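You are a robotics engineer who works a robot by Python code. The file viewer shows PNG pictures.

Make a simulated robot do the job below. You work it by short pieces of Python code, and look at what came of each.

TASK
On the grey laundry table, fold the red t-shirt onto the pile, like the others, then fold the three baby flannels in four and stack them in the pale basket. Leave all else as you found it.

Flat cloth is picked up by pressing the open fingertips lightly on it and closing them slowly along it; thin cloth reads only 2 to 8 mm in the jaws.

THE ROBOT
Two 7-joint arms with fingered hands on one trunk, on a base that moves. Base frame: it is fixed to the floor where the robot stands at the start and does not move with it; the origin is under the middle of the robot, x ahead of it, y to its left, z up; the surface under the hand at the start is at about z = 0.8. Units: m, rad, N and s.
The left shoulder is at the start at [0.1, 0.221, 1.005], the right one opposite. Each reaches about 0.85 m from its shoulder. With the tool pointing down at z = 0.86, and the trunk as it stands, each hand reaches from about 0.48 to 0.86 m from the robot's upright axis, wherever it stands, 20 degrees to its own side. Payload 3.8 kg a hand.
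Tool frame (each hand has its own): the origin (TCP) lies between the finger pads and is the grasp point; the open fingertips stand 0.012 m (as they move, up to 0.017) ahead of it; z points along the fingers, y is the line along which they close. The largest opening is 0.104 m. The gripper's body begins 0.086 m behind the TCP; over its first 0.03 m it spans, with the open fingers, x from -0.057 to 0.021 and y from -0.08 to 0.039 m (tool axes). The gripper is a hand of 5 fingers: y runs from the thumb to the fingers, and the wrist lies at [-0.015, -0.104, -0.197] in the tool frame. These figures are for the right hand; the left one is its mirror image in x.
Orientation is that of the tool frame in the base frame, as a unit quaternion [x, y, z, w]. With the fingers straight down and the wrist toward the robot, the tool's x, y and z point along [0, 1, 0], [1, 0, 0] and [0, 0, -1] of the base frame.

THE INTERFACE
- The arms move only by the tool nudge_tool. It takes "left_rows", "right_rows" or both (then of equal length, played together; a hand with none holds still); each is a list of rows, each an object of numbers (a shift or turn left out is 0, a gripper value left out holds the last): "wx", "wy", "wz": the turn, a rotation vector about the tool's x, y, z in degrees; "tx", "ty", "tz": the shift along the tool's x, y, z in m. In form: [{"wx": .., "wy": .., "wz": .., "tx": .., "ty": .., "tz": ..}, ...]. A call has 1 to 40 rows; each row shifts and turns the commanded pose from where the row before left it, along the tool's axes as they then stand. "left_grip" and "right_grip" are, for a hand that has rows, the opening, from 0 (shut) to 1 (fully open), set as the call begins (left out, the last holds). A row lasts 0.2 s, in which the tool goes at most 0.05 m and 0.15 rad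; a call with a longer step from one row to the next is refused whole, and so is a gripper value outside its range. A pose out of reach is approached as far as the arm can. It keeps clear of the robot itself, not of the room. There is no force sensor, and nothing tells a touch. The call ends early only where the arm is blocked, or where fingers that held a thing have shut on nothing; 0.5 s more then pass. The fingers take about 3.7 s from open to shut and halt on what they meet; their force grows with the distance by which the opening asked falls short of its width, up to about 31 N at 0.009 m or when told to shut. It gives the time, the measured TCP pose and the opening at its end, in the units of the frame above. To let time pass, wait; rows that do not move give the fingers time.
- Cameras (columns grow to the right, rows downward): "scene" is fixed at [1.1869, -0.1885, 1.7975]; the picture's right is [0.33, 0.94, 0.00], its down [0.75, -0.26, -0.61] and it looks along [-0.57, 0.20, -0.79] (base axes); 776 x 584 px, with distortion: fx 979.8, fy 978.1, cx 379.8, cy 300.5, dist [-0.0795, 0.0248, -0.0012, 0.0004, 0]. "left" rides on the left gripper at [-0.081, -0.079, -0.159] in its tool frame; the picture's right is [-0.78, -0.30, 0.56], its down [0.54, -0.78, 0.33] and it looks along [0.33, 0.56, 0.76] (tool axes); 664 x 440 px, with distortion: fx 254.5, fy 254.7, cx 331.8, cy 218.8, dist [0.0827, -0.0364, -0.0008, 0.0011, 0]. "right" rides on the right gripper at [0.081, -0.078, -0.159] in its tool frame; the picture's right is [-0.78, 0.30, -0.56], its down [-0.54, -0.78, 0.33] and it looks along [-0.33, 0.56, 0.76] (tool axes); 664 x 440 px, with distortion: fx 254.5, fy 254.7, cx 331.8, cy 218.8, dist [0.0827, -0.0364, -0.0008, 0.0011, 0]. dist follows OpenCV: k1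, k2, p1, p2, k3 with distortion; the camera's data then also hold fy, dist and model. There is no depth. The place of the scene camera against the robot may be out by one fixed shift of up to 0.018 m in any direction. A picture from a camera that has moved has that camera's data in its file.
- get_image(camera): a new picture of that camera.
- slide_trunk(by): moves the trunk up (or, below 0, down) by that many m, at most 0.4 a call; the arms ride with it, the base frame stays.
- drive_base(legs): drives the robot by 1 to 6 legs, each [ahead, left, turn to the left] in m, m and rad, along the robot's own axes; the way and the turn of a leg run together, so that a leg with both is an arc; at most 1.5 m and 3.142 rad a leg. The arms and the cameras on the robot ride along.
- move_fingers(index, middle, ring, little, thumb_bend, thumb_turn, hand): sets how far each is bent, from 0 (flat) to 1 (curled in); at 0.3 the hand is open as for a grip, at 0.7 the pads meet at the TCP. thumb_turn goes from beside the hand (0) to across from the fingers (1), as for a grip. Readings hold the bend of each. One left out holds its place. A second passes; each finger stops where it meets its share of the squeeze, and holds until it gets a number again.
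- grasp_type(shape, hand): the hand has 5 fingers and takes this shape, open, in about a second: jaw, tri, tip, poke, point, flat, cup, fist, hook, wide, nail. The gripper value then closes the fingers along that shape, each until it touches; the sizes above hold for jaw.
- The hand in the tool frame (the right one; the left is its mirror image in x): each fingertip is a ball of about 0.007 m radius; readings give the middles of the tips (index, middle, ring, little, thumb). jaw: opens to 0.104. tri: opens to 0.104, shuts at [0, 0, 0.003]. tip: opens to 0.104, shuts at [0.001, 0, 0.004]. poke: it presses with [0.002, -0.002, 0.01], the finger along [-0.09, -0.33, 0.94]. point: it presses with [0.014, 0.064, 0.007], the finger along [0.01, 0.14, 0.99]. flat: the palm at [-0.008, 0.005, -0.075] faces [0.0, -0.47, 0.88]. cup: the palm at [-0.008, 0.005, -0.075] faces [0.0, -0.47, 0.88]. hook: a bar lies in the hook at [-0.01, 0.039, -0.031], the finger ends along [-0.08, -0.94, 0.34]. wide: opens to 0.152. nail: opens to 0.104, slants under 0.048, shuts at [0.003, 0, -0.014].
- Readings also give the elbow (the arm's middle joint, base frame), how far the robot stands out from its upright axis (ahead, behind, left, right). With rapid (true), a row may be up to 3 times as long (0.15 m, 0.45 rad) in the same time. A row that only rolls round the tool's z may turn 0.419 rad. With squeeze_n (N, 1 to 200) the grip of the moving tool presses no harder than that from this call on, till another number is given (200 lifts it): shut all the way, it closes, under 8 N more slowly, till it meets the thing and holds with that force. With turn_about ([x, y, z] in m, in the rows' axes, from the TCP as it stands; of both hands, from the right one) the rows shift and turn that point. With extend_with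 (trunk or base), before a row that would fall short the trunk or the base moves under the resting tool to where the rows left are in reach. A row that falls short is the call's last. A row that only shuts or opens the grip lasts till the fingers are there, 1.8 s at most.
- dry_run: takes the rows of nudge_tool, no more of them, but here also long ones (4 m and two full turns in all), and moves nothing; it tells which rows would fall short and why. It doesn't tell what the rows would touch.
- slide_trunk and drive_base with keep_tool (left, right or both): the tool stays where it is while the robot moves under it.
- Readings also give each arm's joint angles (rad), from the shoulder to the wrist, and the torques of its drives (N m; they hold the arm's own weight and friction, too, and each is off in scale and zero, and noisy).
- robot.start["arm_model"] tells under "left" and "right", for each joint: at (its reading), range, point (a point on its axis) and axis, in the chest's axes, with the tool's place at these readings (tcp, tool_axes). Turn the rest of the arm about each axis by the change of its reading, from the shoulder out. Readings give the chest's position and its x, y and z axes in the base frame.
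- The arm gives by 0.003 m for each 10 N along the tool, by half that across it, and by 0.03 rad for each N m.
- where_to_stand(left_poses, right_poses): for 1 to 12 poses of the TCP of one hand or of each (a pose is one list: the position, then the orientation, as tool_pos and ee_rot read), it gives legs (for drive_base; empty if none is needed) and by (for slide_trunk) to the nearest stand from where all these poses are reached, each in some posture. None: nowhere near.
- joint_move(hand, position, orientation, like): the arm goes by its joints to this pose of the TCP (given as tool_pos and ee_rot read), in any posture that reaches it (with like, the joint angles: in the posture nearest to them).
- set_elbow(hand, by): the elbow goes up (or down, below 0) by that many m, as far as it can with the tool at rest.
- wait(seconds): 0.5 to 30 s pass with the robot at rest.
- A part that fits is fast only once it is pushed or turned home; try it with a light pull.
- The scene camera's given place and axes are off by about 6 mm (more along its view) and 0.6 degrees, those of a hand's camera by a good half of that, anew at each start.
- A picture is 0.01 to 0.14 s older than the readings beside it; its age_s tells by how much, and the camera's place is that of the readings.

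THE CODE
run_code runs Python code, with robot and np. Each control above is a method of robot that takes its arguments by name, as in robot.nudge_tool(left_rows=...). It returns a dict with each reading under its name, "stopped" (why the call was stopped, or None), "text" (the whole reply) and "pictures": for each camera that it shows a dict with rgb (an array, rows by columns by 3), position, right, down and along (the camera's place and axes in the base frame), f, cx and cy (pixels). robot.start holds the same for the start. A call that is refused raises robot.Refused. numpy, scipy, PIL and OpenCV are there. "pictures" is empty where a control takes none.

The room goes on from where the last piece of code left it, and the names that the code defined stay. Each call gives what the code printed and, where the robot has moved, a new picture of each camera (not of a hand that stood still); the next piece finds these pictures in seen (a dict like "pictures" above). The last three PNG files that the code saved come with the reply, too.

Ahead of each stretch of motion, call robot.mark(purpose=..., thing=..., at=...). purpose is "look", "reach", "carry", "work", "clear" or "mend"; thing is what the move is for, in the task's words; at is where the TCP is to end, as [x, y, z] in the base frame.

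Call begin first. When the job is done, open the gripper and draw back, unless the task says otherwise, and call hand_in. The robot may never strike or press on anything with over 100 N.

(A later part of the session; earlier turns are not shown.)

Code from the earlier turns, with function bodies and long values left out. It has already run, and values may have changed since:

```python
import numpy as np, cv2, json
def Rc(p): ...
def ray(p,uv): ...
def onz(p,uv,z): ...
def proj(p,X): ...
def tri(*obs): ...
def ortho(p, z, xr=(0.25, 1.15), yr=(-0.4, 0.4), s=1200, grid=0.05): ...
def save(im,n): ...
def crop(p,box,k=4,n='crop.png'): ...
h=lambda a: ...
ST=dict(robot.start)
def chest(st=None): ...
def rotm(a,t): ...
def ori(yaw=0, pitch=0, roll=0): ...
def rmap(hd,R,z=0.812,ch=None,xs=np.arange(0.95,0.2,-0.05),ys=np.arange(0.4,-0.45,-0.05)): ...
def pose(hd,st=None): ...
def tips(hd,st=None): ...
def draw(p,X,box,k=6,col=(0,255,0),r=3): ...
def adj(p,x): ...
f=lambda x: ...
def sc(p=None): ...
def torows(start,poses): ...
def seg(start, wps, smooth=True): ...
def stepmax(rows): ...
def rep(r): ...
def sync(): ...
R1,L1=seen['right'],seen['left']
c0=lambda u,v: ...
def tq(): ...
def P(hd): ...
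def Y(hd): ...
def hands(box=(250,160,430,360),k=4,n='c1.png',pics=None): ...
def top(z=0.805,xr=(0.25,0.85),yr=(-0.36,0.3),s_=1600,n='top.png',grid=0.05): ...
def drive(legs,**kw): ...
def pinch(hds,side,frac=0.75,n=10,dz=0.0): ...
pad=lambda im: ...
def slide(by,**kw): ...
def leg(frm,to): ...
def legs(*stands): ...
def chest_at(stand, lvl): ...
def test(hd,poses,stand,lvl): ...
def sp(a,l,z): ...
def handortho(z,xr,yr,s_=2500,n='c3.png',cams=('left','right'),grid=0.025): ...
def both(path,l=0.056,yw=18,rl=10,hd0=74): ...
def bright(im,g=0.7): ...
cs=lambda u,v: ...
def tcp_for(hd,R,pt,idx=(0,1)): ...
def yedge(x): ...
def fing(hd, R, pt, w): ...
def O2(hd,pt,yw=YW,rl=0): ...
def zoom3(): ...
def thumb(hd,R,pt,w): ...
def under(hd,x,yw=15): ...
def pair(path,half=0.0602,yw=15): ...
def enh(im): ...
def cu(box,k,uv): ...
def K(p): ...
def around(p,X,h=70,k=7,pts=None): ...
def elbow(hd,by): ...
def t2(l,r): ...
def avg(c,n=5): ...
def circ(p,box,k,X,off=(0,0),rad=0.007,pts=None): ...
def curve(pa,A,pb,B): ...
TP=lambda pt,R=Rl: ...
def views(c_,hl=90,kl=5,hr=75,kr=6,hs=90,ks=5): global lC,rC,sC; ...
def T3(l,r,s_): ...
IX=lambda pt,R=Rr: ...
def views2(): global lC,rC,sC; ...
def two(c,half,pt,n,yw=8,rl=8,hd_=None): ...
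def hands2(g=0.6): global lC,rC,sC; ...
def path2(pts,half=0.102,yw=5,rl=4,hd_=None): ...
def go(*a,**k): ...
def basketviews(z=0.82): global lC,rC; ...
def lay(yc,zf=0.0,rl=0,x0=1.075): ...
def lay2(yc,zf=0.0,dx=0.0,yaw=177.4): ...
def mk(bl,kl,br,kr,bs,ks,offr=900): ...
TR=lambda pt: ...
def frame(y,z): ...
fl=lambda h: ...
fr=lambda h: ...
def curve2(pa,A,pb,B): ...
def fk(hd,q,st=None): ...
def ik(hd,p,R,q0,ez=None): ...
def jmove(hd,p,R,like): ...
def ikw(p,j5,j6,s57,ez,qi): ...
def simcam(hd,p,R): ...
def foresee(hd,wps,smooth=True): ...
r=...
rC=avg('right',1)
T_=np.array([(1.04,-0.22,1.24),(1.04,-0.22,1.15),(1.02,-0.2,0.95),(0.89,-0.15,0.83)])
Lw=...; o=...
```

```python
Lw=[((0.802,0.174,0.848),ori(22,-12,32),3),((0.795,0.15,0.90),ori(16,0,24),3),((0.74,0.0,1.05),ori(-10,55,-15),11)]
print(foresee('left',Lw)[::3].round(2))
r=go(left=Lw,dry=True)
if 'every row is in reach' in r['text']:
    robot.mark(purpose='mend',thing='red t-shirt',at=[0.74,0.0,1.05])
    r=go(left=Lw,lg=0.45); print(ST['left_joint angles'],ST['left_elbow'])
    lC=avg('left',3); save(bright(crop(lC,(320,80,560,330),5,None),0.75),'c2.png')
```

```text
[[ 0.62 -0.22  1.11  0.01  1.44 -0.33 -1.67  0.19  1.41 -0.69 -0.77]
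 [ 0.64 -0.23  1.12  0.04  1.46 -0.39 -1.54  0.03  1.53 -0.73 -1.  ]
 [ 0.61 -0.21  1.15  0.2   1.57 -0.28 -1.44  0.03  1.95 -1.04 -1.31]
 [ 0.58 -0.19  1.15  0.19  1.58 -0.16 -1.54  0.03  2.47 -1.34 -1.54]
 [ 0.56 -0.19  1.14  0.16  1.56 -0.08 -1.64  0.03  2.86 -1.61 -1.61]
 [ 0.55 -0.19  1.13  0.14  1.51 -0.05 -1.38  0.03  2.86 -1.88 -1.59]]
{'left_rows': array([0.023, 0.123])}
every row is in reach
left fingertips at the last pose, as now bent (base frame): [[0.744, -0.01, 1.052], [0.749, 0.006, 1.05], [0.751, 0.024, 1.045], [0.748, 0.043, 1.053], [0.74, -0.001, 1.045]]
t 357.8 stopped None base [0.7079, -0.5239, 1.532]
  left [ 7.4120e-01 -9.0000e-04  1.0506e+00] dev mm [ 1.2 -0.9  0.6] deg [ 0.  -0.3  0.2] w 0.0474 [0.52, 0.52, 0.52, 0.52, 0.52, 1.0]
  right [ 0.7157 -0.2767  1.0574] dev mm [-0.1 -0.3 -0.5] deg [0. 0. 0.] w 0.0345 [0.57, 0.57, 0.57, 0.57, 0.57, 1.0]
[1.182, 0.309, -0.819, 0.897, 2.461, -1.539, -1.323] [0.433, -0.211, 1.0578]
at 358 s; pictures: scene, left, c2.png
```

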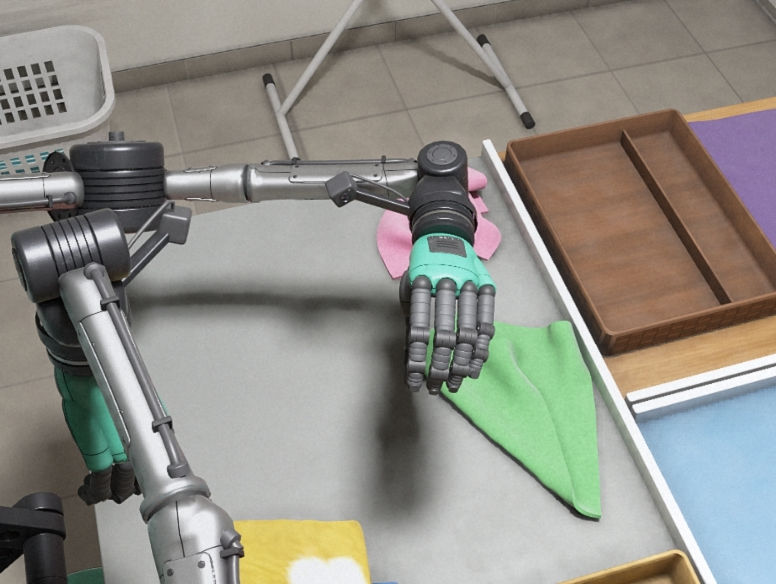

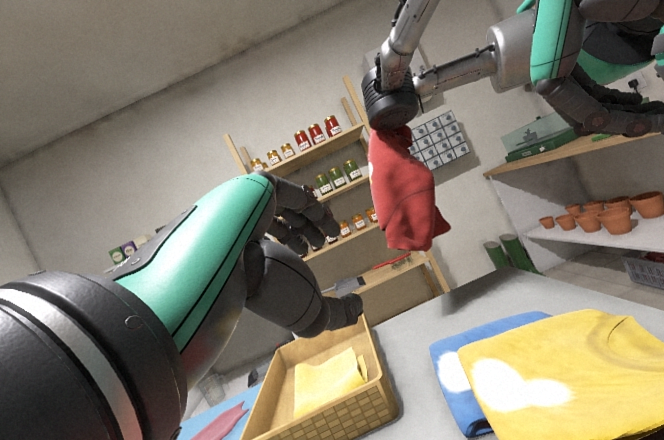

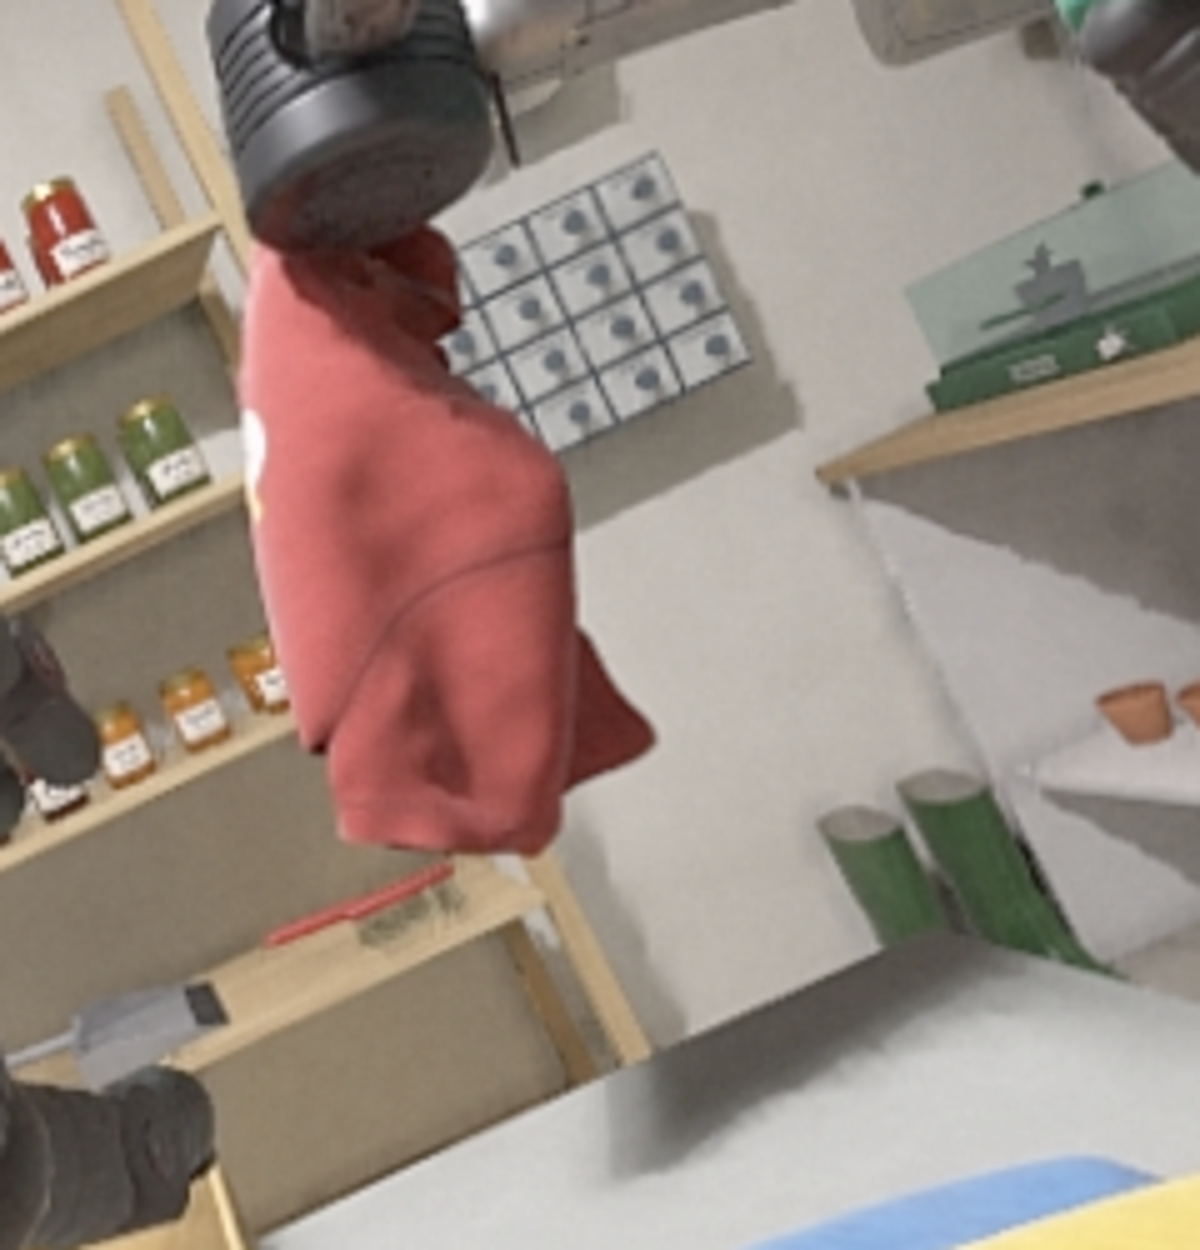

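```python
import linecache,re
ks=sorted([k for k in linecache.cache if re.match(r'code\d+$',k)],key=lambda k:int(k[4:]))
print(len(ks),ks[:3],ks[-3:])
out=''
for k in ks:
    src=''.join(linecache.cache[k][2])
    if int(k[4:])<75 and ('robot.mark' in src): out+='\n#### '+k+'\n'+src
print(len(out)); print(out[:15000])
```

```text
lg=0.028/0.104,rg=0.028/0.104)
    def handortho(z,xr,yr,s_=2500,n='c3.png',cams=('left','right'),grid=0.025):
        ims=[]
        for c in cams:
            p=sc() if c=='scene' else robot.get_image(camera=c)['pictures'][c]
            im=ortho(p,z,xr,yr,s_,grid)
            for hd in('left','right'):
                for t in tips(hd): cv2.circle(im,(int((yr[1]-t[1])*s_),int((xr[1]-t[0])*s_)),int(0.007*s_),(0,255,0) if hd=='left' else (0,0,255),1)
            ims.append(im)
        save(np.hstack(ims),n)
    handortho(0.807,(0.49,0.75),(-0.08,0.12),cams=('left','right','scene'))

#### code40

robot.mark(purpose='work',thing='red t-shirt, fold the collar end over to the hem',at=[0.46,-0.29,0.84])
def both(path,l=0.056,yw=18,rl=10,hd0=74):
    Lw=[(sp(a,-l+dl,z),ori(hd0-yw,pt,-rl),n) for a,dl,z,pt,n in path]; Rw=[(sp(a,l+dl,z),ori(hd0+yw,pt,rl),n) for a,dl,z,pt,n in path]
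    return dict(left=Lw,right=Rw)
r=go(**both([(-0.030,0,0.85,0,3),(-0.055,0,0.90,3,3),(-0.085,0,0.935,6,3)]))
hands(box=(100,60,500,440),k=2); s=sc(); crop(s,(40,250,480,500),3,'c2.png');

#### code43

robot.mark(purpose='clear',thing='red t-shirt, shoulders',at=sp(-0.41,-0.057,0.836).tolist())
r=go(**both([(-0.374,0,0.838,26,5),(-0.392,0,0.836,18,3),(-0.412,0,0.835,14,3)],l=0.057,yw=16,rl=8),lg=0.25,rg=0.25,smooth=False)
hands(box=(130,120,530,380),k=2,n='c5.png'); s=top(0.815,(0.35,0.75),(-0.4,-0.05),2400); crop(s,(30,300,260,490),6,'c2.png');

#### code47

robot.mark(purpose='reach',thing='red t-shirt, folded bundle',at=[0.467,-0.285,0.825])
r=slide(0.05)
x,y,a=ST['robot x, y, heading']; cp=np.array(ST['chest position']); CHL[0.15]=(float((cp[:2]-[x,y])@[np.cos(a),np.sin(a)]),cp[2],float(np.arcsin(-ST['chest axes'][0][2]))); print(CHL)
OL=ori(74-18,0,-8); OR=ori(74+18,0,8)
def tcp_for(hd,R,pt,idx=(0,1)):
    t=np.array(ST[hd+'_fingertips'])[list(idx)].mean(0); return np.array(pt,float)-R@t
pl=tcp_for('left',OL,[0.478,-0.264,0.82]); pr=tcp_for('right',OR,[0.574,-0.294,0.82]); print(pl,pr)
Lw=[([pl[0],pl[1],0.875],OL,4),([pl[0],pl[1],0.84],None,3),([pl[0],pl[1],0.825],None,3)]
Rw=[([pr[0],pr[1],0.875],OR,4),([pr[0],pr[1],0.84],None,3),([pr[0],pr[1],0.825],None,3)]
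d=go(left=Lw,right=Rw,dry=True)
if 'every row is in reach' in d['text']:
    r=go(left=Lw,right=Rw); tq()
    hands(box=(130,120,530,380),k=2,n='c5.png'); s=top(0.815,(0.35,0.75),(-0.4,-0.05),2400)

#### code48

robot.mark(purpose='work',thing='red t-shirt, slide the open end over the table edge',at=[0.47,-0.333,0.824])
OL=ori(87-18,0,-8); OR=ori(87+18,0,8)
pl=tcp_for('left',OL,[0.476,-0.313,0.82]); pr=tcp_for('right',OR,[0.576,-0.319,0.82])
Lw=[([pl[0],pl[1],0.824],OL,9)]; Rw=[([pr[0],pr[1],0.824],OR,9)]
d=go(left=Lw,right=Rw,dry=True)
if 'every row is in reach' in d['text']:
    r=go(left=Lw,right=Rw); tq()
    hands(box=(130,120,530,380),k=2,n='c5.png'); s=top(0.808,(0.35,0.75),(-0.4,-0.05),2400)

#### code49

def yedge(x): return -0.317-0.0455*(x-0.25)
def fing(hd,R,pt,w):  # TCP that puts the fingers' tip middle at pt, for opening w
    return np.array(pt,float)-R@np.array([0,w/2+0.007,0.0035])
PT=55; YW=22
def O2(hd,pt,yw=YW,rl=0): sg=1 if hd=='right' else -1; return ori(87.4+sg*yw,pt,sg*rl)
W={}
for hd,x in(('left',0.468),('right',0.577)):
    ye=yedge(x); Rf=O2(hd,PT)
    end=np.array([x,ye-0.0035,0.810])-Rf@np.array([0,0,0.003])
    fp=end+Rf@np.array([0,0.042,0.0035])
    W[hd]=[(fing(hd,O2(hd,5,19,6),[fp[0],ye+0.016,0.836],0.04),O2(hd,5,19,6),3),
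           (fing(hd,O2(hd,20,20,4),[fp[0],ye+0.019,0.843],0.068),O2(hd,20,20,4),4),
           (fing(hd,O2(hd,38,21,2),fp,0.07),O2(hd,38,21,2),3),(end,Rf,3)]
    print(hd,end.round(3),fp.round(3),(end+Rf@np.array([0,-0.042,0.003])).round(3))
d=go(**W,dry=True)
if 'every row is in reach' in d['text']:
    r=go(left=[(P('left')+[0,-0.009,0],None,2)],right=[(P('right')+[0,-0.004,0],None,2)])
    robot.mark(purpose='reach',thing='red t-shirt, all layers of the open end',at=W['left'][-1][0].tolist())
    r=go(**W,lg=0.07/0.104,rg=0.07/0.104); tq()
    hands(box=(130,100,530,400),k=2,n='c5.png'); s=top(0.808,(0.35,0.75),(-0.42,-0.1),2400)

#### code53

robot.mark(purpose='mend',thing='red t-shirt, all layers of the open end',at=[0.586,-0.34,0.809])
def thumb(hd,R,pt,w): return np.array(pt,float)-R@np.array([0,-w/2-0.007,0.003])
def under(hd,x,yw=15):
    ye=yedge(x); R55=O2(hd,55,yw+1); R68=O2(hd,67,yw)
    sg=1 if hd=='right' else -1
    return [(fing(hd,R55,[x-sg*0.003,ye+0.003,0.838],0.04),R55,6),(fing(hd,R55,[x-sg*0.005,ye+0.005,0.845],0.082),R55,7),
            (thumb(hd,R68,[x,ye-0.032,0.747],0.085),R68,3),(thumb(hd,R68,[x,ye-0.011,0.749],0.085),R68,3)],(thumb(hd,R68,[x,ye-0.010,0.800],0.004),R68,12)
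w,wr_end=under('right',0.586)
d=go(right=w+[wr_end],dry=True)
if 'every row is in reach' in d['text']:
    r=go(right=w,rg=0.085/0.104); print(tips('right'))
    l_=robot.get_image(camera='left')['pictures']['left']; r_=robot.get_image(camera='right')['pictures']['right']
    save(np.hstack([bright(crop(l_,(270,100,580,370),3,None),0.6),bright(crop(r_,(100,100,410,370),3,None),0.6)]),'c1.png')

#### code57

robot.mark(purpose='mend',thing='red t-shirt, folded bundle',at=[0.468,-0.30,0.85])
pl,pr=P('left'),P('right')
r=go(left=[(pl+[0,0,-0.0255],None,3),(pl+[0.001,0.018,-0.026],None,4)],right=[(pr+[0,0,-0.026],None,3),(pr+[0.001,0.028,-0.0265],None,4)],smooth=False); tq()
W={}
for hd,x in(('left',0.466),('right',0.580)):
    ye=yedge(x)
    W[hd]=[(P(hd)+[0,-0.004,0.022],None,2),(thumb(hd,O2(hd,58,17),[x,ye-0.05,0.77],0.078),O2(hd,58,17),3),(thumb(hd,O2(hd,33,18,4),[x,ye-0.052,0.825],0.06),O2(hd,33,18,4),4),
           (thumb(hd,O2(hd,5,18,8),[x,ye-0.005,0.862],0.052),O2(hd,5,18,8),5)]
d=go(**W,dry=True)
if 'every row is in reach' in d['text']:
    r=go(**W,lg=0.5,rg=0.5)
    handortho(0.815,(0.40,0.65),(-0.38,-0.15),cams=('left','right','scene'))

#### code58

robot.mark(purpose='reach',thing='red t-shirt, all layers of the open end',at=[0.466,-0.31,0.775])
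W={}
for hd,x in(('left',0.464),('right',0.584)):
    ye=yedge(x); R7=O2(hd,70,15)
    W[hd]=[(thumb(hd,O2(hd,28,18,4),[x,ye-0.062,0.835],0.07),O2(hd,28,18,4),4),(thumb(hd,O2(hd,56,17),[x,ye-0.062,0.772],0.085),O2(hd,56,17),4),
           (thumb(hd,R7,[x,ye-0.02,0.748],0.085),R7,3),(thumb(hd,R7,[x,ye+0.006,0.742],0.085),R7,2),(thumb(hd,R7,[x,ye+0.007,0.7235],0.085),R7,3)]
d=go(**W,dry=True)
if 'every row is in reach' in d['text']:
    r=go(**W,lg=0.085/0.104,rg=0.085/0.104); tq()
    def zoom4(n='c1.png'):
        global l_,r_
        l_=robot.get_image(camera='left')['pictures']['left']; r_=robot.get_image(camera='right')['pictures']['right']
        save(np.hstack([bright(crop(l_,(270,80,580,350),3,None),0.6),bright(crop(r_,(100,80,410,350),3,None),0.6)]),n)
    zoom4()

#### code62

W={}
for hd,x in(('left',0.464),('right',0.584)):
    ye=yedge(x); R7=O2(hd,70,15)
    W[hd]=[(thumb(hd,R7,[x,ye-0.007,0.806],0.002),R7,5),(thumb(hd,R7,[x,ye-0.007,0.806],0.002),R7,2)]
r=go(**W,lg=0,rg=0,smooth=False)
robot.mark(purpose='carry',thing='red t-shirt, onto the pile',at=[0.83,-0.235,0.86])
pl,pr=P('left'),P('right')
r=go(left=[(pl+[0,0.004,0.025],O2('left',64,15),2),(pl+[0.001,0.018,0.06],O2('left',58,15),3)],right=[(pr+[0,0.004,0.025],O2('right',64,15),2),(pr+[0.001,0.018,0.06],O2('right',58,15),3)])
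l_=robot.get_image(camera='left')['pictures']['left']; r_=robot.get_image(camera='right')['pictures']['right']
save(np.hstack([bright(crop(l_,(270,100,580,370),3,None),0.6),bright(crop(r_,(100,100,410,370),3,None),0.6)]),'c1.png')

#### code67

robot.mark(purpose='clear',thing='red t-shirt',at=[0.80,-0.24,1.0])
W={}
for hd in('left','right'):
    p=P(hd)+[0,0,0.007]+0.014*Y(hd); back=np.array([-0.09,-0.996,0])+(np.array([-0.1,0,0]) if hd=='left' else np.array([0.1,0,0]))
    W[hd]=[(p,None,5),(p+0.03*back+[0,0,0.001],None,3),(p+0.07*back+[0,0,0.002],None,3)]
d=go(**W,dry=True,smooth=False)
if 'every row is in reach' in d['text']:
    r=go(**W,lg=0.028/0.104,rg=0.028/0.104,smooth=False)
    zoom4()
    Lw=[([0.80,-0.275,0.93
at 358 s; pictures: none, as the robot has not moved
```

```python
out=''
for k in ks:
    src=''.join(linecache.cache[k][2])
    if int(k[4:])<70 and ('robot.mark' in src or 'go(' in src): out+='\n#### '+k+'\n'+src
open('/workdir/runs/start0/old.txt','w').write(out); print(len(out),out.count('\n'))
```

```text
29238 556
at 358 s; pictures: none, as the robot has not moved
```

View /workdir/runs/start0/old.txt

```text
     1	
     2	#### code6
     3	
     4	ZC=0.799
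     5	cor=[(h((221,1063)),onz(Rr,h((713,461)),ZC)[0]),(h((629,1023)),onz(Rr,h((525,266)),ZC)[0]),(h((805,1069)),np.array([0.791,-0.0245,ZC])),
     6	(h((641,960)),onz(Rr,h((485,279)),ZC)[0]),(h((872,739)),np.array([0.602,0.0884,ZC])),(h((823,612)),onz(Lf,h((1025,415)),ZC)[0]),
     7	(h((524,548)),onz(Rr,h((54,737)),ZC)[0]),(h((490,511)),onz(Rr,h((29,853)),ZC)[0]),(h((854,863)),np.array([0.679,0.0459,ZC])),(h((729,532)),onz(Lf,h((1228,501)),ZC)[0])]
     8	tr,tl=tips('right'),tips('left')
     9	cor+=[((90+578/7-.5,270+535/7-.5),tr[0]),((90+342/7-.5,270+590/7-.5),tr[2]),((490+(1137-770)/7-.5,110+630/7-.5),tl[0]),((490+(880-770)/7-.5,110+130/7-.5),tl[4])]
    10	def adj(p,x):
    11	    q=dict(p); Rm=Rot.from_rotvec(x[3:]).as_matrix()
    12	    q['position']=np.array(p['position'])+x[:3]
    13	    for k in('right','down','along'): q[k]=Rm@np.array(p[k])
    14	    return q
    15	UV=np.array([c[0] for c in cor]); XX=np.array([c[1] for c in cor])
    16	f=lambda x: np.r_[(proj(adj(S,x),XX)-UV).ravel()/2,x[:3]/0.012,x[3:]/0.012]
    17	SX=least_squares(f,np.zeros(6)).x; print(SX.round(4)); print((proj(adj(S,SX),XX)-UV).round(1).T)
    18	def sc(p=None): return adj(p or robot.get_image(camera='scene')['pictures']['scene'],SX)
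    19	S1=sc(S)
    20	pts=dict(far_hem=(221,1063),near_hem=(163,630),far_pit=(641,960),near_pit=(524,548),far_sl_lo=(629,1023),far_sl_top=(805,1069),near_sl_lo=(490,511),near_sl_top=(594,429),far_sh=(854,863),near_sh=(729,532),far_neck=(872,739),near_neck=(823,612),tab_near_r=(123,487),tab_r=(212,1160),tab_near_l=(960,313))
    21	SH={k:onz(S1,h(v),ZC)[0] for k,v in pts.items()}
    22	for k,v in SH.items(): print(k,v.round(3))
    23	print('table far corner',onz(Rr,h((811,200)),0.797))
    24	
    25	from scipy.spatial.transform import Slerp
    26	from scipy.interpolate import PchipInterpolator
    27	CMD={hd:pose(hd) for hd in('left','right')}
    28	def torows(start,poses):
    29	    rows=[]; p,R=start
    30	    for P,Q in poses:
    31	        t=R.T@(np.array(P)-p); w=np.degrees(Rot.from_matrix(R.T@Q).as_rotvec())
    32	        rows.append(dict(tx=float(t[0]),ty=float(t[1]),tz=float(t[2]),wx=float(w[0]),wy=float(w[1]),wz=float(w[2])))
    33	        p,R=np.array(P,float),Q
    34	    return rows
    35	def seg(start,wps,smooth=True):
    36	    # wps: [(pos,R,n_rows),...]; smooth curve through the way points
    37	    T=np.r_[0,np.cumsum([w[2] for w in wps])]
    38	    Pp=np.array([start[0]]+[w[0] for w in wps],float); Rs=[start[1]]
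    39	    for w in wps: Rs.append(Rs[-1] if w[1] is None else w[1])
    40	    t=np.arange(1,T[-1]+1)
    41	    P=PchipInterpolator(T,Pp)(t) if smooth else np.stack([np.interp(t,T,Pp[:,i]) for i in range(3)],1)
    42	    Q=Slerp(T,Rot.from_matrix(np.array(Rs)))(t).as_matrix()
    43	    return list(zip(P,Q))
    44	def stepmax(rows):
    45	    return max(np.linalg.norm([r['tx'],r['ty'],r['tz']]) for r in rows),max(np.radians(np.linalg.norm([r['wx'],r['wy'],r['wz']])) for r in rows)
    46	def rep(r):
    47	    ST.update({k:v for k,v in r.items() if k!='pictures'})
    48	    print('t',r['time_s'],'stopped',r['stopped'],'base',ST['robot x, y, heading'])
    49	    for hd in('left','right'):
    50	        p,R=pose(hd); print(' ',hd,p,'dev mm',((p-CMD[hd][0])*1e3).round(1),'deg',np.degrees(Rot.from_matrix(R@CMD[hd][1].T).as_rotvec()).round(1),'w',ST[hd+'_gripper_width'],ST[hd+'_bend'])
    51	def go(left=None,right=None,lg=None,rg=None,dry=False,smooth=True,**kw):
    52	    a={}; ps={}
    53	    for hd,w in(('left',left),('right',right)):
    54	        if w is not None: ps[hd]=seg(CMD[hd],w,smooth)
    55	    n=max(len(v) for v in ps.values())
    56	    for hd in ps:
    57	        ps[hd]+= [ps[hd][-1]]*(n-len(ps[hd]))
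    58	        a[hd+'_rows']=torows(CMD[hd],ps[hd])
    59	    if dry:
    60	        print({k:np.round(stepmax(v),3) for k,v in a.items()}); r=robot.dry_run(**a); print(r['text']); return r
    61	    if lg is not None: a['left_grip']=lg
    62	    if rg is not None: a['right_grip']=rg
    63	    r=robot.nudge_tool(**a,**kw)
    64	    for hd in ps: CMD[hd]=ps[hd][-1]
    65	    rep(r)
    66	    if r['stopped']: print(r['text'][:600]); sync()
    67	    return r
    68	def sync():
    69	    for hd in('left','right'): CMD[hd]=pose(hd)
    70	go(left=[([0.76,-0.055,0.86],ori(-30),12),([0.76,-0.055,0.81],None,3),([0.63,-0.048,0.93],None,6),([0.49,-0.04,0.82],None,6)],
    71	   right=[([0.675,-0.29,0.86],ori(-3),12),([0.675,-0.29,0.81],None,3),([0.62,-0.287,0.86],None,6),([0.55,-0.283,0.82],None,6)],dry=True);
    72	
    73	#### code7
    74	
    75	robot.mark(purpose='reach',thing='red t-shirt, far sleeve and far hem corner',at=[0.739,-0.041,0.812])
    76	r=go(left=[([0.62,0.08,0.945],ori(-15),6),([0.73,-0.034,0.875],ori(-25),6),([0.739,-0.041,0.84],None,3)],
    77	     right=[([0.60,-0.265,0.925],ori(-2),6),([0.655,-0.295,0.87],ori(-3),6),([0.658,-0.297,0.84],None,3)],lg=0.036/0.104,rg=0.027/0.104)
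    78	for hd in('left','right'): print(ST[hd+'_fingertips'],ST[hd+'_joint torques'])
    79	print(ST['chest position'])
    80	
    81	#### code10
    82	
    83	def tq():
    84	    for hd in('left','right'): print('   ',hd,ST[hd+'_joint torques'],'tipz',(tips(hd)[:,2]-0.007).round(4))
    85	r=go(left=[([0.732,-0.042,0.818],None,3),([0.7316,-0.042,0.810],None,3)],right=[([0.6605,-0.297,0.818],None,3),([0.6605,-0.297,0.810],None,3)]); tq()
    86	
    87	#### code12
    88	
    89	def P(hd): return CMD[hd][0].copy()
    90	def Y(hd): return CMD[hd][1][:,1].copy()
    91	pl=P('left')-0.013*Y('left'); pl[2]=0.8115
    92	pr=P('right')-0.010*Y('right'); pr[2]=0.8135
    93	r=go(left=[(pl,None,7),(pl,None,3)],right=[(pr,None,5),(pr,None,5)],lg=0,rg=0,smooth=False); tq()
    94	def hands(box=(250,160,430,360),k=4,n='c1.png',pics=None):
    95	    pics=pics or {c:robot.get_image(camera=c)['pictures'][c] for c in('left','right')}
    96	    save(np.hstack([crop(pics['left'],box,k,None),crop(pics['right'],box,k,None)]),n)
    97	hands()
    98	
    99	#### code13
   100	
   101	robot.mark(purpose='work',thing='red t-shirt, fold the far side in',at=[0.54,-0.028,0.825])
   102	r=go(left=[([0.703,-0.036,0.85],ori(-22),3),([0.668,-0.034,0.88],ori(-15),3),([0.628,-0.032,0.892],ori(-10),3)],
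   103	     right=[([0.645,-0.296,0.831],None,3),([0.633,-0.295,0.841],None,3),([0.618,-0.294,0.846],None,3)])
   104	hands()
   105	
   106	#### code15
   107	
   108	r=go(left=[([0.59,-0.030,0.876],ori(-2),3),([0.56,-0.028,0.848],ori(5),3),([0.546,-0.027,0.828],ori(8),3)],
   109	     right=[([0.603,-0.293,0.842],None,3),([0.590,-0.293,0.833],None,3),([0.583,-0.292,0.825],None,3)])
   110	hands()
   111	s=sc(seen['scene']); save(ortho(s,0.806,(0.25,0.85),(-0.36,0.3),1600),'c2.png')
   112	
   113	#### code17
   114	
   115	robot.mark(purpose='clear',thing='red t-shirt, far flap',at=[0.51,-0.03,0.828])
   116	r=go(left=[([0.528,-0.029,0.825],None,5),([0.508,-0.032,0.826],None,3)],right=[([0.567,-0.291,0.825],None,5),([0.548,-0.290,0.826],None,3)],lg=0.3,rg=0.27,smooth=False)
   117	s=top(0.804); crop(s,(60,280,460,500),4,'c2.png'); hands()
   118	
   119	#### code18
   120	
   121	Lw=[([0.485,-0.045,0.823],ori(12),3),([0.462,-0.058,0.824],None,3),([0.455,-0.06,0.85],None,3)]
   122	Rw=[([0.530,-0.289,0.823],None,3),([0.518,-0.288,0.826],None,3),([0.515,-0.288,0.85],None,3)]
   123	d=go(left=Lw,right=Rw,dry=True)
   124	if 'every row is in reach' in d['text']:
   125	    r=go(left=Lw,right=Rw)
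   126	    print(ST['left_elbow'],ST['chest position'])
   127	    s=top(0.804); crop(s,(60,240,460,500),4,'c2.png'); hands()
   128	
   129	#### code19
   130	
   131	robot.mark(purpose='reach',thing='red t-shirt, near sleeve and near hem corner',at=[0.35,-0.034,0.815])
   132	def drive(legs,**kw):
   133	    r=robot.drive_base(legs=legs,**kw); ST.update({k:v for k,v in r.items() if k!='pictures'}); sync(); rep(r)
   134	    if r['stopped']: print(r['text'][:700])
   135	    return r
   136	r=drive([[-0.13,0,0]])
   137	pl_=robot.get_image(camera='left')['pictures']['left']; pr_=robot.get_image(camera='right')['pictures']['right']
   138	save(np.hstack([ortho(p,0.803,(0.24,0.56),(-0.36,0.1),1500) for p in (pl_,pr_)]),'c3.png')
   139	s=top(0.803)
   140	
   141	#### code20
   142	
   143	r=go(left=[([0.349,-0.039,0.835],ori(18),3),([0.354,-0.035,0.819],None,2),([0.354,-0.035,0.812],None,2)],
   144	     right=[([0.403,-0.289,0.835],ori(-3),3),([0.4063,-0.289,0.820],None,2),([0.4063,-0.289,0.8135],None,2)]); tq()
   145	hands(n='c2.png')
   146	def pinch(hds,side,frac=0.75,n=10,dz=0.0):
   147	    a={}
   148	    for hd,sd in zip(hds,side):
   149	        w=ST[hd+'_gripper_width']; k=max(2,int(round(w/0.028/0.2)))
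   150	        p=P(hd)+sd*frac*w/2*Y(hd); p[2]+=dz
   151	        a[hd]=[(p,None,k),(p,None,3)]; a[hd[0]+'g']=0
   152	    return go(**a,smooth=False)
   153	dev=[pose(hd)[0][2]-CMD[hd][0][2] for hd in('left','right')]
   154	if min(dev)>0.0012:
   155	    r=pinch(['left','right'],[1,1]); tq(); hands()
   156	
   157	#### code22
   158	
   159	robot.mark(purpose='work',thing='red t-shirt, fold the near side in',at=[0.524,-0.04,0.83])
   160	r=go(left=[([0.380,-0.033,0.85],ori(15),3),([0.412,-0.034,0.877],ori(10),3),([0.447,-0.036,0.886],ori(4),3),([0.482,-0.038,0.874],ori(-3),3),([0.510,-0.039,0.85],ori(-9),3),([0.523,-0.040,0.831],ori(-12),3)],
   161	     right=[([0.421,-0.289,0.829],None,3),([0.431,-0.289,0.838],None,3),([0.443,-0.289,0.842],None,3),([0.455,-0.290,0.839],None,3),([0.466,-0.290,0.832],None,3),([0.473,-0.290,0.825],None,3)])
   162	s=top(0.805); crop(s,(50,220,450,480),4,'c2.png'); hands()
   163	
   164	#### code23
   165	
   166	robot.mark(purpose='clear',thing='red t-shirt, near flap',at=[0.61,-0.052,0.83])
   167	r=go(left=[([0.545,-0.042,0.829],None,4),([0.585,-0.047,0.827],None,5)],right=[([0.491,-0.291,0.825],None,4),([0.518,-0.292,0.824],None,5)],lg=0.25,rg=0.25,smooth=False)
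   168	s=top(0.805); crop(s,(50,220,450,480),4,'c2.png'); hands(box=(230,160,450,360))
   169	
   170	#### code24
[557 lines total]
```

View /workdir/runs/start0/old.txt

```text
   170	#### code24
   171	
   172	robot.mark(purpose='mend',thing='red t-shirt, near cuff and near hem corner',at=[0.48,-0.02,0.86])
   173	r=go(left=[([0.588,-0.047,0.862],None,3),([0.54,-0.035,0.875],ori(-18),3),([0.475,-0.018,0.862],ori(-22),3)],
   174	     right=[([0.518,-0.292,0.855],None,3),([0.49,-0.292,0.866],None,3),([0.455,-0.292,0.862],None,3)],rg=0.016/0.104)
   175	s=top(0.805); crop(s,(50,240,450,490),4,'c2.png'); hands(box=(210,140,450,360))
   176	
   177	#### code25
   178	
   179	robot.mark(purpose='mend',thing='red t-shirt, near cuff and near hem corner',at=[0.595,-0.058,0.827])
   180	r=go(left=[([0.468,-0.032,0.836],ori(-20),3),([0.478,-0.036,0.826],None,2),([0.53,-0.046,0.826],None,5),([0.595,-0.058,0.827],None,6)],
   181	     right=[([0.466,-0.293,0.835],None,3),([0.467,-0.293,0.816],None,4),([0.467,-0.293,0.816],None,2),([0.440,-0.292,0.816],None,7)]); tq()
   182	s=top(0.805); crop(s,(50,240,450,490),4,'c2.png'); hands(box=(210,140,450,360))
   183	
   184	#### code26
   185	
   186	robot.mark(purpose='mend',thing='red t-shirt, near fold',at=[0.585,-0.056,0.89])
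   187	r=go(left=[([0.593,-0.058,0.86],None,3),([0.58,-0.055,0.895],None,3)],right=[([0.440,-0.292,0.84],None,3),([0.44,-0.292,0.865],None,3)])
   188	s=top(0.807); crop(s,(50,290,450,490),4,'c2.png')
   189	save(np.hstack([crop(robot.get_image(camera='left')['pictures']['left'],(220,60,480,380),3,None),crop(robot.get_image(camera='right')['pictures']['right'],(30,0,400,320),3,None)]),'c1.png')
   190	
   191	#### code28
   192	
   193	robot.mark(purpose='mend',thing='red t-shirt, near hem corner',at=[0.481,-0.286,0.830])
   194	Rw=[([0.446,-0.282,0.850],ori(-10,40),6),([0.464,-0.283,0.835],None,3),([0.481,-0.286,0.830],None,3)]
   195	d=go(right=Rw+[([0.44,-0.275,0.864],ori(-12,10),6),([0.49,-0.288,0.824],ori(-14,-25),6)],dry=True)
   196	if 'every row is in reach' in d['text']:
   197	    r=go(right=Rw); tq(); print(ST['right_elbow'])
   198	    s=sc(); r_=robot.get_image(camera='right')['pictures']['right']
   199	    save(np.hstack([pad(crop(s,(60,310,180,410),8,None)),pad(crop(r_,(260,210,380,320),8,None))]),'c1.png')
   200	
   201	#### code29
   202	
   203	r=go(right=[([0.486,-0.287,0.8295],None,2),([0.486,-0.287,0.8295],None,3)],rg=0,smooth=False)
   204	r_=robot.get_image(camera='right')['pictures']['right']; a=crop(r_,(260,210,380,320),8,None)
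   205	r=go(right=[([0.468,-0.282,0.846],ori(-11,30),3),([0.448,-0.277,0.858],ori(-12,15),4)])
   206	s=sc(); r_=robot.get_image(camera='right')['pictures']['right']
   207	save(np.hstack([a,crop(r_,(220,190,380,300+26),8,None)[:880]]),'c1.png'); crop(s,(40,280,280,480),6,'c2.png');
   208	
   209	#### code30
   210	
   211	r=go(right=[([0.425,-0.273,0.868],ori(-13,18),3),([0.402,-0.268,0.866],ori(-13,22),3)])
   212	s=sc(); r_=robot.get_image(camera='right')['pictures']['right']
   213	crop(r_,(140,120,400,340),5,'c3.png'); crop(s,(40,280,280,480),6,'c4.png');
   214	
   215	#### code31
   216	
   217	r=go(right=[([0.412,-0.270,0.850],ori(-13,18),2),([0.438,-0.276,0.852],ori(-14,2),3),([0.467,-0.284,0.843],ori(-14,-15),3),([0.487,-0.289,0.828],ori(-14,-30),3)])
   218	s=top(0.806); r_=robot.get_image(camera='right')['pictures']['right']
   219	crop(r_,(140,120,400,340),5,'c3.png'); crop(s,(40,280,280,480),6,'c4.png');
   220	
   221	#### code32
   222	
   223	RA=robot.get_image(camera='right')['pictures']['right']
   224	r=go(right=[([0.494,-0.293,0.826],None,2)])
   225	robot.mark(purpose='clear',thing='red t-shirt',at=[0.45,-0.29,0.96])
   226	r=go(right=[([0.496,-0.293,0.829],None,3),([0.506,-0.295,0.85],ori(-14,-25),3),([0.49,-0.295,0.91],ori(-5,-10),4),([0.45,-0.29,0.96],ori(0,0),4)],
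   227	     left=[([0.58,-0.055,0.895],None,3),([0.55,-0.02,0.93],ori(-20),5),([0.46,0.06,0.97],ori(-20),6)],rg=0.2)
   228	s=top(0.806); RB=robot.get_image(camera='right')['pictures']['right']
   229	save(np.hstack([ortho(p,0.0,(-1.0,1.8),(-2.0,0.2),330,0.25) for p in (RA,RB)]),'c3.png')
   230	im=Image.fromarray(RA['rgb']); im.resize((1328,880),Image.BICUBIC).save('c4.png')
   231	print(ST['stands out'])
   232	
   233	#### code34
   234	
   235	robot.mark(purpose='reach',thing='red t-shirt, shoulders, from the long side of the table',at=[0.57,0.03,0.95])
   236	def slide(by,**kw):
   237	    r=robot.slide_trunk(by=by,**kw); ST.update({k:v for k,v in r.items() if k!='pictures'}); sync(); rep(r)
   238	    print(' chest',ST['chest position'],ST['chest axes'],ST['trunk travel left (down, up)'],ST['stands out'])
   239	    if r['stopped']: print(r['text'][:700])
   240	    return r
   241	def leg(frm,to):
   242	    x,y,a=frm; th=to[2]-a; D=Rot.from_euler('z',-a).as_matrix()[:2,:2]@(np.array(to[:2])-[x,y])
   243	    if abs(th)>1e-4:
   244	        V=np.array([[np.sin(th),-(1-np.cos(th))],[1-np.cos(th),np.sin(th)]])/th; D=np.linalg.solve(V,D)
   245	    return [float(D[0]),float(D[1]),float(th)]
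   246	def legs(*stands):
   247	    cur=ST['robot x, y, heading']; out=[]
   248	    for s_ in stands: out.append(leg(cur,s_)); cur=s_
   249	    return out
   250	CH={0.0:chest(robot.start)}
   251	r=slide(0.10)
   252	L=legs((-0.115,-0.31,0.0),(0.23,-0.675,np.radians(87)),(0.47,-0.66,np.radians(87)))
   253	print(np.round(L,3))
   254	r=drive(L); print(ST['stands out'],ST['chest position'],ST['chest axes'])
   255	
   256	#### code36
   257	
   258	av=np.array([0.276,0.961,0]); lv=np.array([0.961,-0.276,0]); Z=np.array([0,0,1.])
   259	shc=np.array([0.619,0.043,0])   # middle between the shoulder corners
   260	def sp(a,l,z): return shc+a*av+l*lv+z*Z
   261	OL=ori(74-18,0,-10); OR=ori(74+18,0,10)
   262	robot.mark(purpose='reach',thing='red t-shirt, both shoulders',at=sp(-0.008,-0.058,0.82).tolist())
   263	Lw=[(sp(-0.06,-0.11,0.94),ori(60,0,-7),6),(sp(-0.012,-0.060,0.865),OL,5),(sp(-0.008,-0.058,0.845),None,2)]
   264	Rw=[(sp(-0.05,0.11,0.94),ori(90,0,7),6),(sp(-0.012,0.060,0.865),OR,5),(sp(-0.008,0.058,0.845),None,2)]
   265	d=go(left=Lw+[(sp(-0.008,-0.058,0.815),None,2)],right=Rw+[(sp(-0.008,0.058,0.815),None,2)],dry=True)
   266	if 'every row is in reach' in d['text']:
   267	    r=go(left=Lw,right=Rw,lg=0.028/0.104,rg=0.028/0.104)
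   268	    def handortho(z,xr,yr,s_=2500,n='c3.png',cams=('left','right'),grid=0.025):
   269	        ims=[]
   270	        for c in cams:
   271	            p=sc() if c=='scene' else robot.get_image(camera=c)['pictures'][c]
   272	            im=ortho(p,z,xr,yr,s_,grid)
   273	            for hd in('left','right'):
   274	                for t in tips(hd): cv2.circle(im,(int((yr[1]-t[1])*s_),int((xr[1]-t[0])*s_)),int(0.007*s_),(0,255,0) if hd=='left' else (0,0,255),1)
   275	            ims.append(im)
   276	        save(np.hstack(ims),n)
   277	    handortho(0.807,(0.49,0.75),(-0.08,0.12),cams=('left','right','scene'))
   278	
   279	#### code37
   280	
   281	r=drive([[0.05,-0.02,0]])
   282	def handortho(z,xr,yr,s_=2500,n='c3.png',cams=('left','right'),grid=0.025):
   283	    ims=[]
   284	    for c in cams:
   285	        p=sc() if c=='scene' else robot.get_image(camera=c)['pictures'][c]
   286	        im=ortho(p,z,xr,yr,s_,grid)
   287	        for hd in('left','right'):
   288	            for t in tips(hd): cv2.circle(im,(int((yr[1]-t[1])*s_),int((xr[1]-t[0])*s_)),int(0.007*s_),(0,255,0) if hd=='left' else (0,0,255),1)
   289	        ims.append(im)
   290	    save(np.hstack(ims),n)
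   291	Lw=[(sp(-0.05,-0.10,0.94),ori(60,0,-7),5),(sp(-0.012,-0.060,0.865),OL,4),(sp(-0.008,-0.058,0.845),None,2)]
   292	Rw=[(sp(-0.04,0.11,0.94),ori(90,0,7),5),(sp(-0.012,0.060,0.865),OR,4),(sp(-0.008,0.058,0.845),None,2)]
   293	d=go(left=Lw+[(sp(-0.008,-0.058,0.815),None,2)],right=Rw+[(sp(-0.008,0.058,0.815),None,2)],dry=True)
   294	if 'every row is in reach' in d['text']:
   295	    r=go(left=Lw,right=Rw,lg=0.028/0.104,rg=0.028/0.104)
   296	    handortho(0.807,(0.49,0.75),(-0.08,0.12),cams=('left','right','scene'))
   297	
   298	#### code38
   299	
   300	r=go(left=[(sp(-0.016,-0.055,0.826),None,3),(sp(-0.016,-0.055,0.8155),None,3)],right=[(sp(-0.015,0.054,0.826),None,3),(sp(-0.015,0.054,0.8155),None,3)]); tq()
   301	hands(n='c2.png')
   302	dev=[pose(hd)[0][2]-CMD[hd][0][2] for hd in('left','right')]
   303	if min(dev)>0.0008:
   304	    r=pinch(['left','right'],[-1,-1],frac=0.5); tq(); hands(box=(150,100,450,360),k=3)
   305	
   306	#### code39
   307	
   308	pl=P('left')-0.008*Y('left'); pl[2]=0.8135
   309	pr=P('right')-0.007*Y('right'); pr[2]=0.815
   310	r=go(left=[(pl,None,4),(pl,None,3)],right=[(pr,None,4),(pr,None,3)],lg=0,rg=0,smooth=False); tq(); hands(box=(150,100,450,360),k=3)
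   311	
   312	#### code40
   313	
   314	robot.mark(purpose='work',thing='red t-shirt, fold the collar end over to the hem',at=[0.46,-0.29,0.84])
   315	def both(path,l=0.056,yw=18,rl=10,hd0=74):
   316	    Lw=[(sp(a,-l+dl,z),ori(hd0-yw,pt,-rl),n) for a,dl,z,pt,n in path]; Rw=[(sp(a,l+dl,z),ori(hd0+yw,pt,rl),n) for a,dl,z,pt,n in path]
   317	    return dict(left=Lw,right=Rw)
   318	r=go(**both([(-0.030,0,0.85,0,3),(-0.055,0,0.90,3,3),(-0.085,0,0.935,6,3)]))
   319	hands(box=(100,60,500,440),k=2); s=sc(); crop(s,(40,250,480,500),3,'c2.png');
   320	
   321	#### code41
   322	
   323	r=go(**both([(-0.108,0,0.949,10,2)]))
   324	x,y,a=ST['robot x, y, heading']
   325	r=drive(legs((x-0.155*av[0],y-0.155*av[1],a)))
   326	for hd in('left','right'): d_=P(hd)-shc; print(hd,d_@av,d_@lv)
   327	print(ST['stands out'])
   328	hands(box=(60,60,600,440),k=2,n='c5.png'); s=top(0.806,(0.35,0.75),(-0.4,0.05),2000)
   329	
   330	#### code42
   331	
   332	w=both([(-0.305,0,0.925,18,3),(-0.342,0,0.882,27,3),(-0.358,0,0.842,35,4)],l=0.057,yw=14,rl=8)
   333	d=go(**w,dry=True)
   334	if 'every row is in reach' in d['text']:
   335	    r=go(**w)
   336	    hands(box=(100,60,540,440),k=2,n='c5.png'); s=top(0.815,(0.35,0.75),(-0.4,-0.05),2400)
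   337	
   338	#### code43
   339	
   340	robot.mark(purpose='clear',thing='red t-shirt, shoulders',at=sp(-0.41,-0.057,0.836).tolist())
   341	r=go(**both([(-0.374,0,0.838,26,5),(-0.392,0,0.836,18,3),(-0.412,0,0.835,14,3)],l=0.057,yw=16,rl=8),lg=0.25,rg=0.25,smooth=False)
   342	hands(box=(130,120,530,380),k=2,n='c5.png'); s=top(0.815,(0.35,0.75),(-0.4,-0.05),2400); crop(s,(30,300,260,490),6,'c2.png');
   343	
   344	#### code47
   345	
   346	robot.mark(purpose='reach',thing='red t-shirt, folded bundle',at=[0.467,-0.285,0.825])
   347	r=slide(0.05)
   348	x,y,a=ST['robot x, y, heading']; cp=np.array(ST['chest position']); CHL[0.15]=(float((cp[:2]-[x,y])@[np.cos(a),np.sin(a)]),cp[2],float(np.arcsin(-ST['chest axes'][0][2]))); print(CHL)
   349	OL=ori(74-18,0,-8); OR=ori(74+18,0,8)
   350	def tcp_for(hd,R,pt,idx=(0,1)):
   351	    t=np.array(ST[hd+'_fingertips'])[list(idx)].mean(0); return np.array(pt,float)-R@t
   352	pl=tcp_for('left',OL,[0.478,-0.264,0.82]); pr=tcp_for('right',OR,[0.574,-0.294,0.82]); print(pl,pr)
   353	Lw=[([pl[0],pl[1],0.875],OL,4),([pl[0],pl[1],0.84],None,3),([pl[0],pl[1],0.825],None,3)]
   354	Rw=[([pr[0],pr[1],0.875],OR,4),([pr[0],pr[1],0.84],None,3),([pr[0],pr[1],0.825],None,3)]
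   355	d=go(left=Lw,right=Rw,dry=True)
   356	if 'every row is in reach' in d['text']:
   357	    r=go(left=Lw,right=Rw); tq()
   358	    hands(box=(130,120,530,380),k=2,n='c5.png'); s=top(0.815,(0.35,0.75),(-0.4,-0.05),2400)
   359	
   360	#### code48
   361	
   362	robot.mark(purpose='work',thing='red t-shirt, slide the open end over the table edge',at=[0.47,-0.333,0.824])
   363	OL=ori(87-18,0,-8); OR=ori(87+18,0,8)
   364	pl=tcp_for('left',OL,[0.476,-0.313,0.82]); pr=tcp_for('right',OR,[0.576,-0.319,0.82])
   365	Lw=[([pl[0],pl[1],0.824],OL,9)]; Rw=[([pr[0],pr[1],0.824],OR,9)]
   366	d=go(left=Lw,right=Rw,dry=True)
   367	if 'every row is in reach' in d['text']:
   368	    r=go(left=Lw,right=Rw); tq()
   369	    hands(box=(130,120,530,380),k=2,n='c5.png'); s=top(0.808,(0.35,0.75),(-0.4,-0.05),2400)
   370	
[557 lines total]
```

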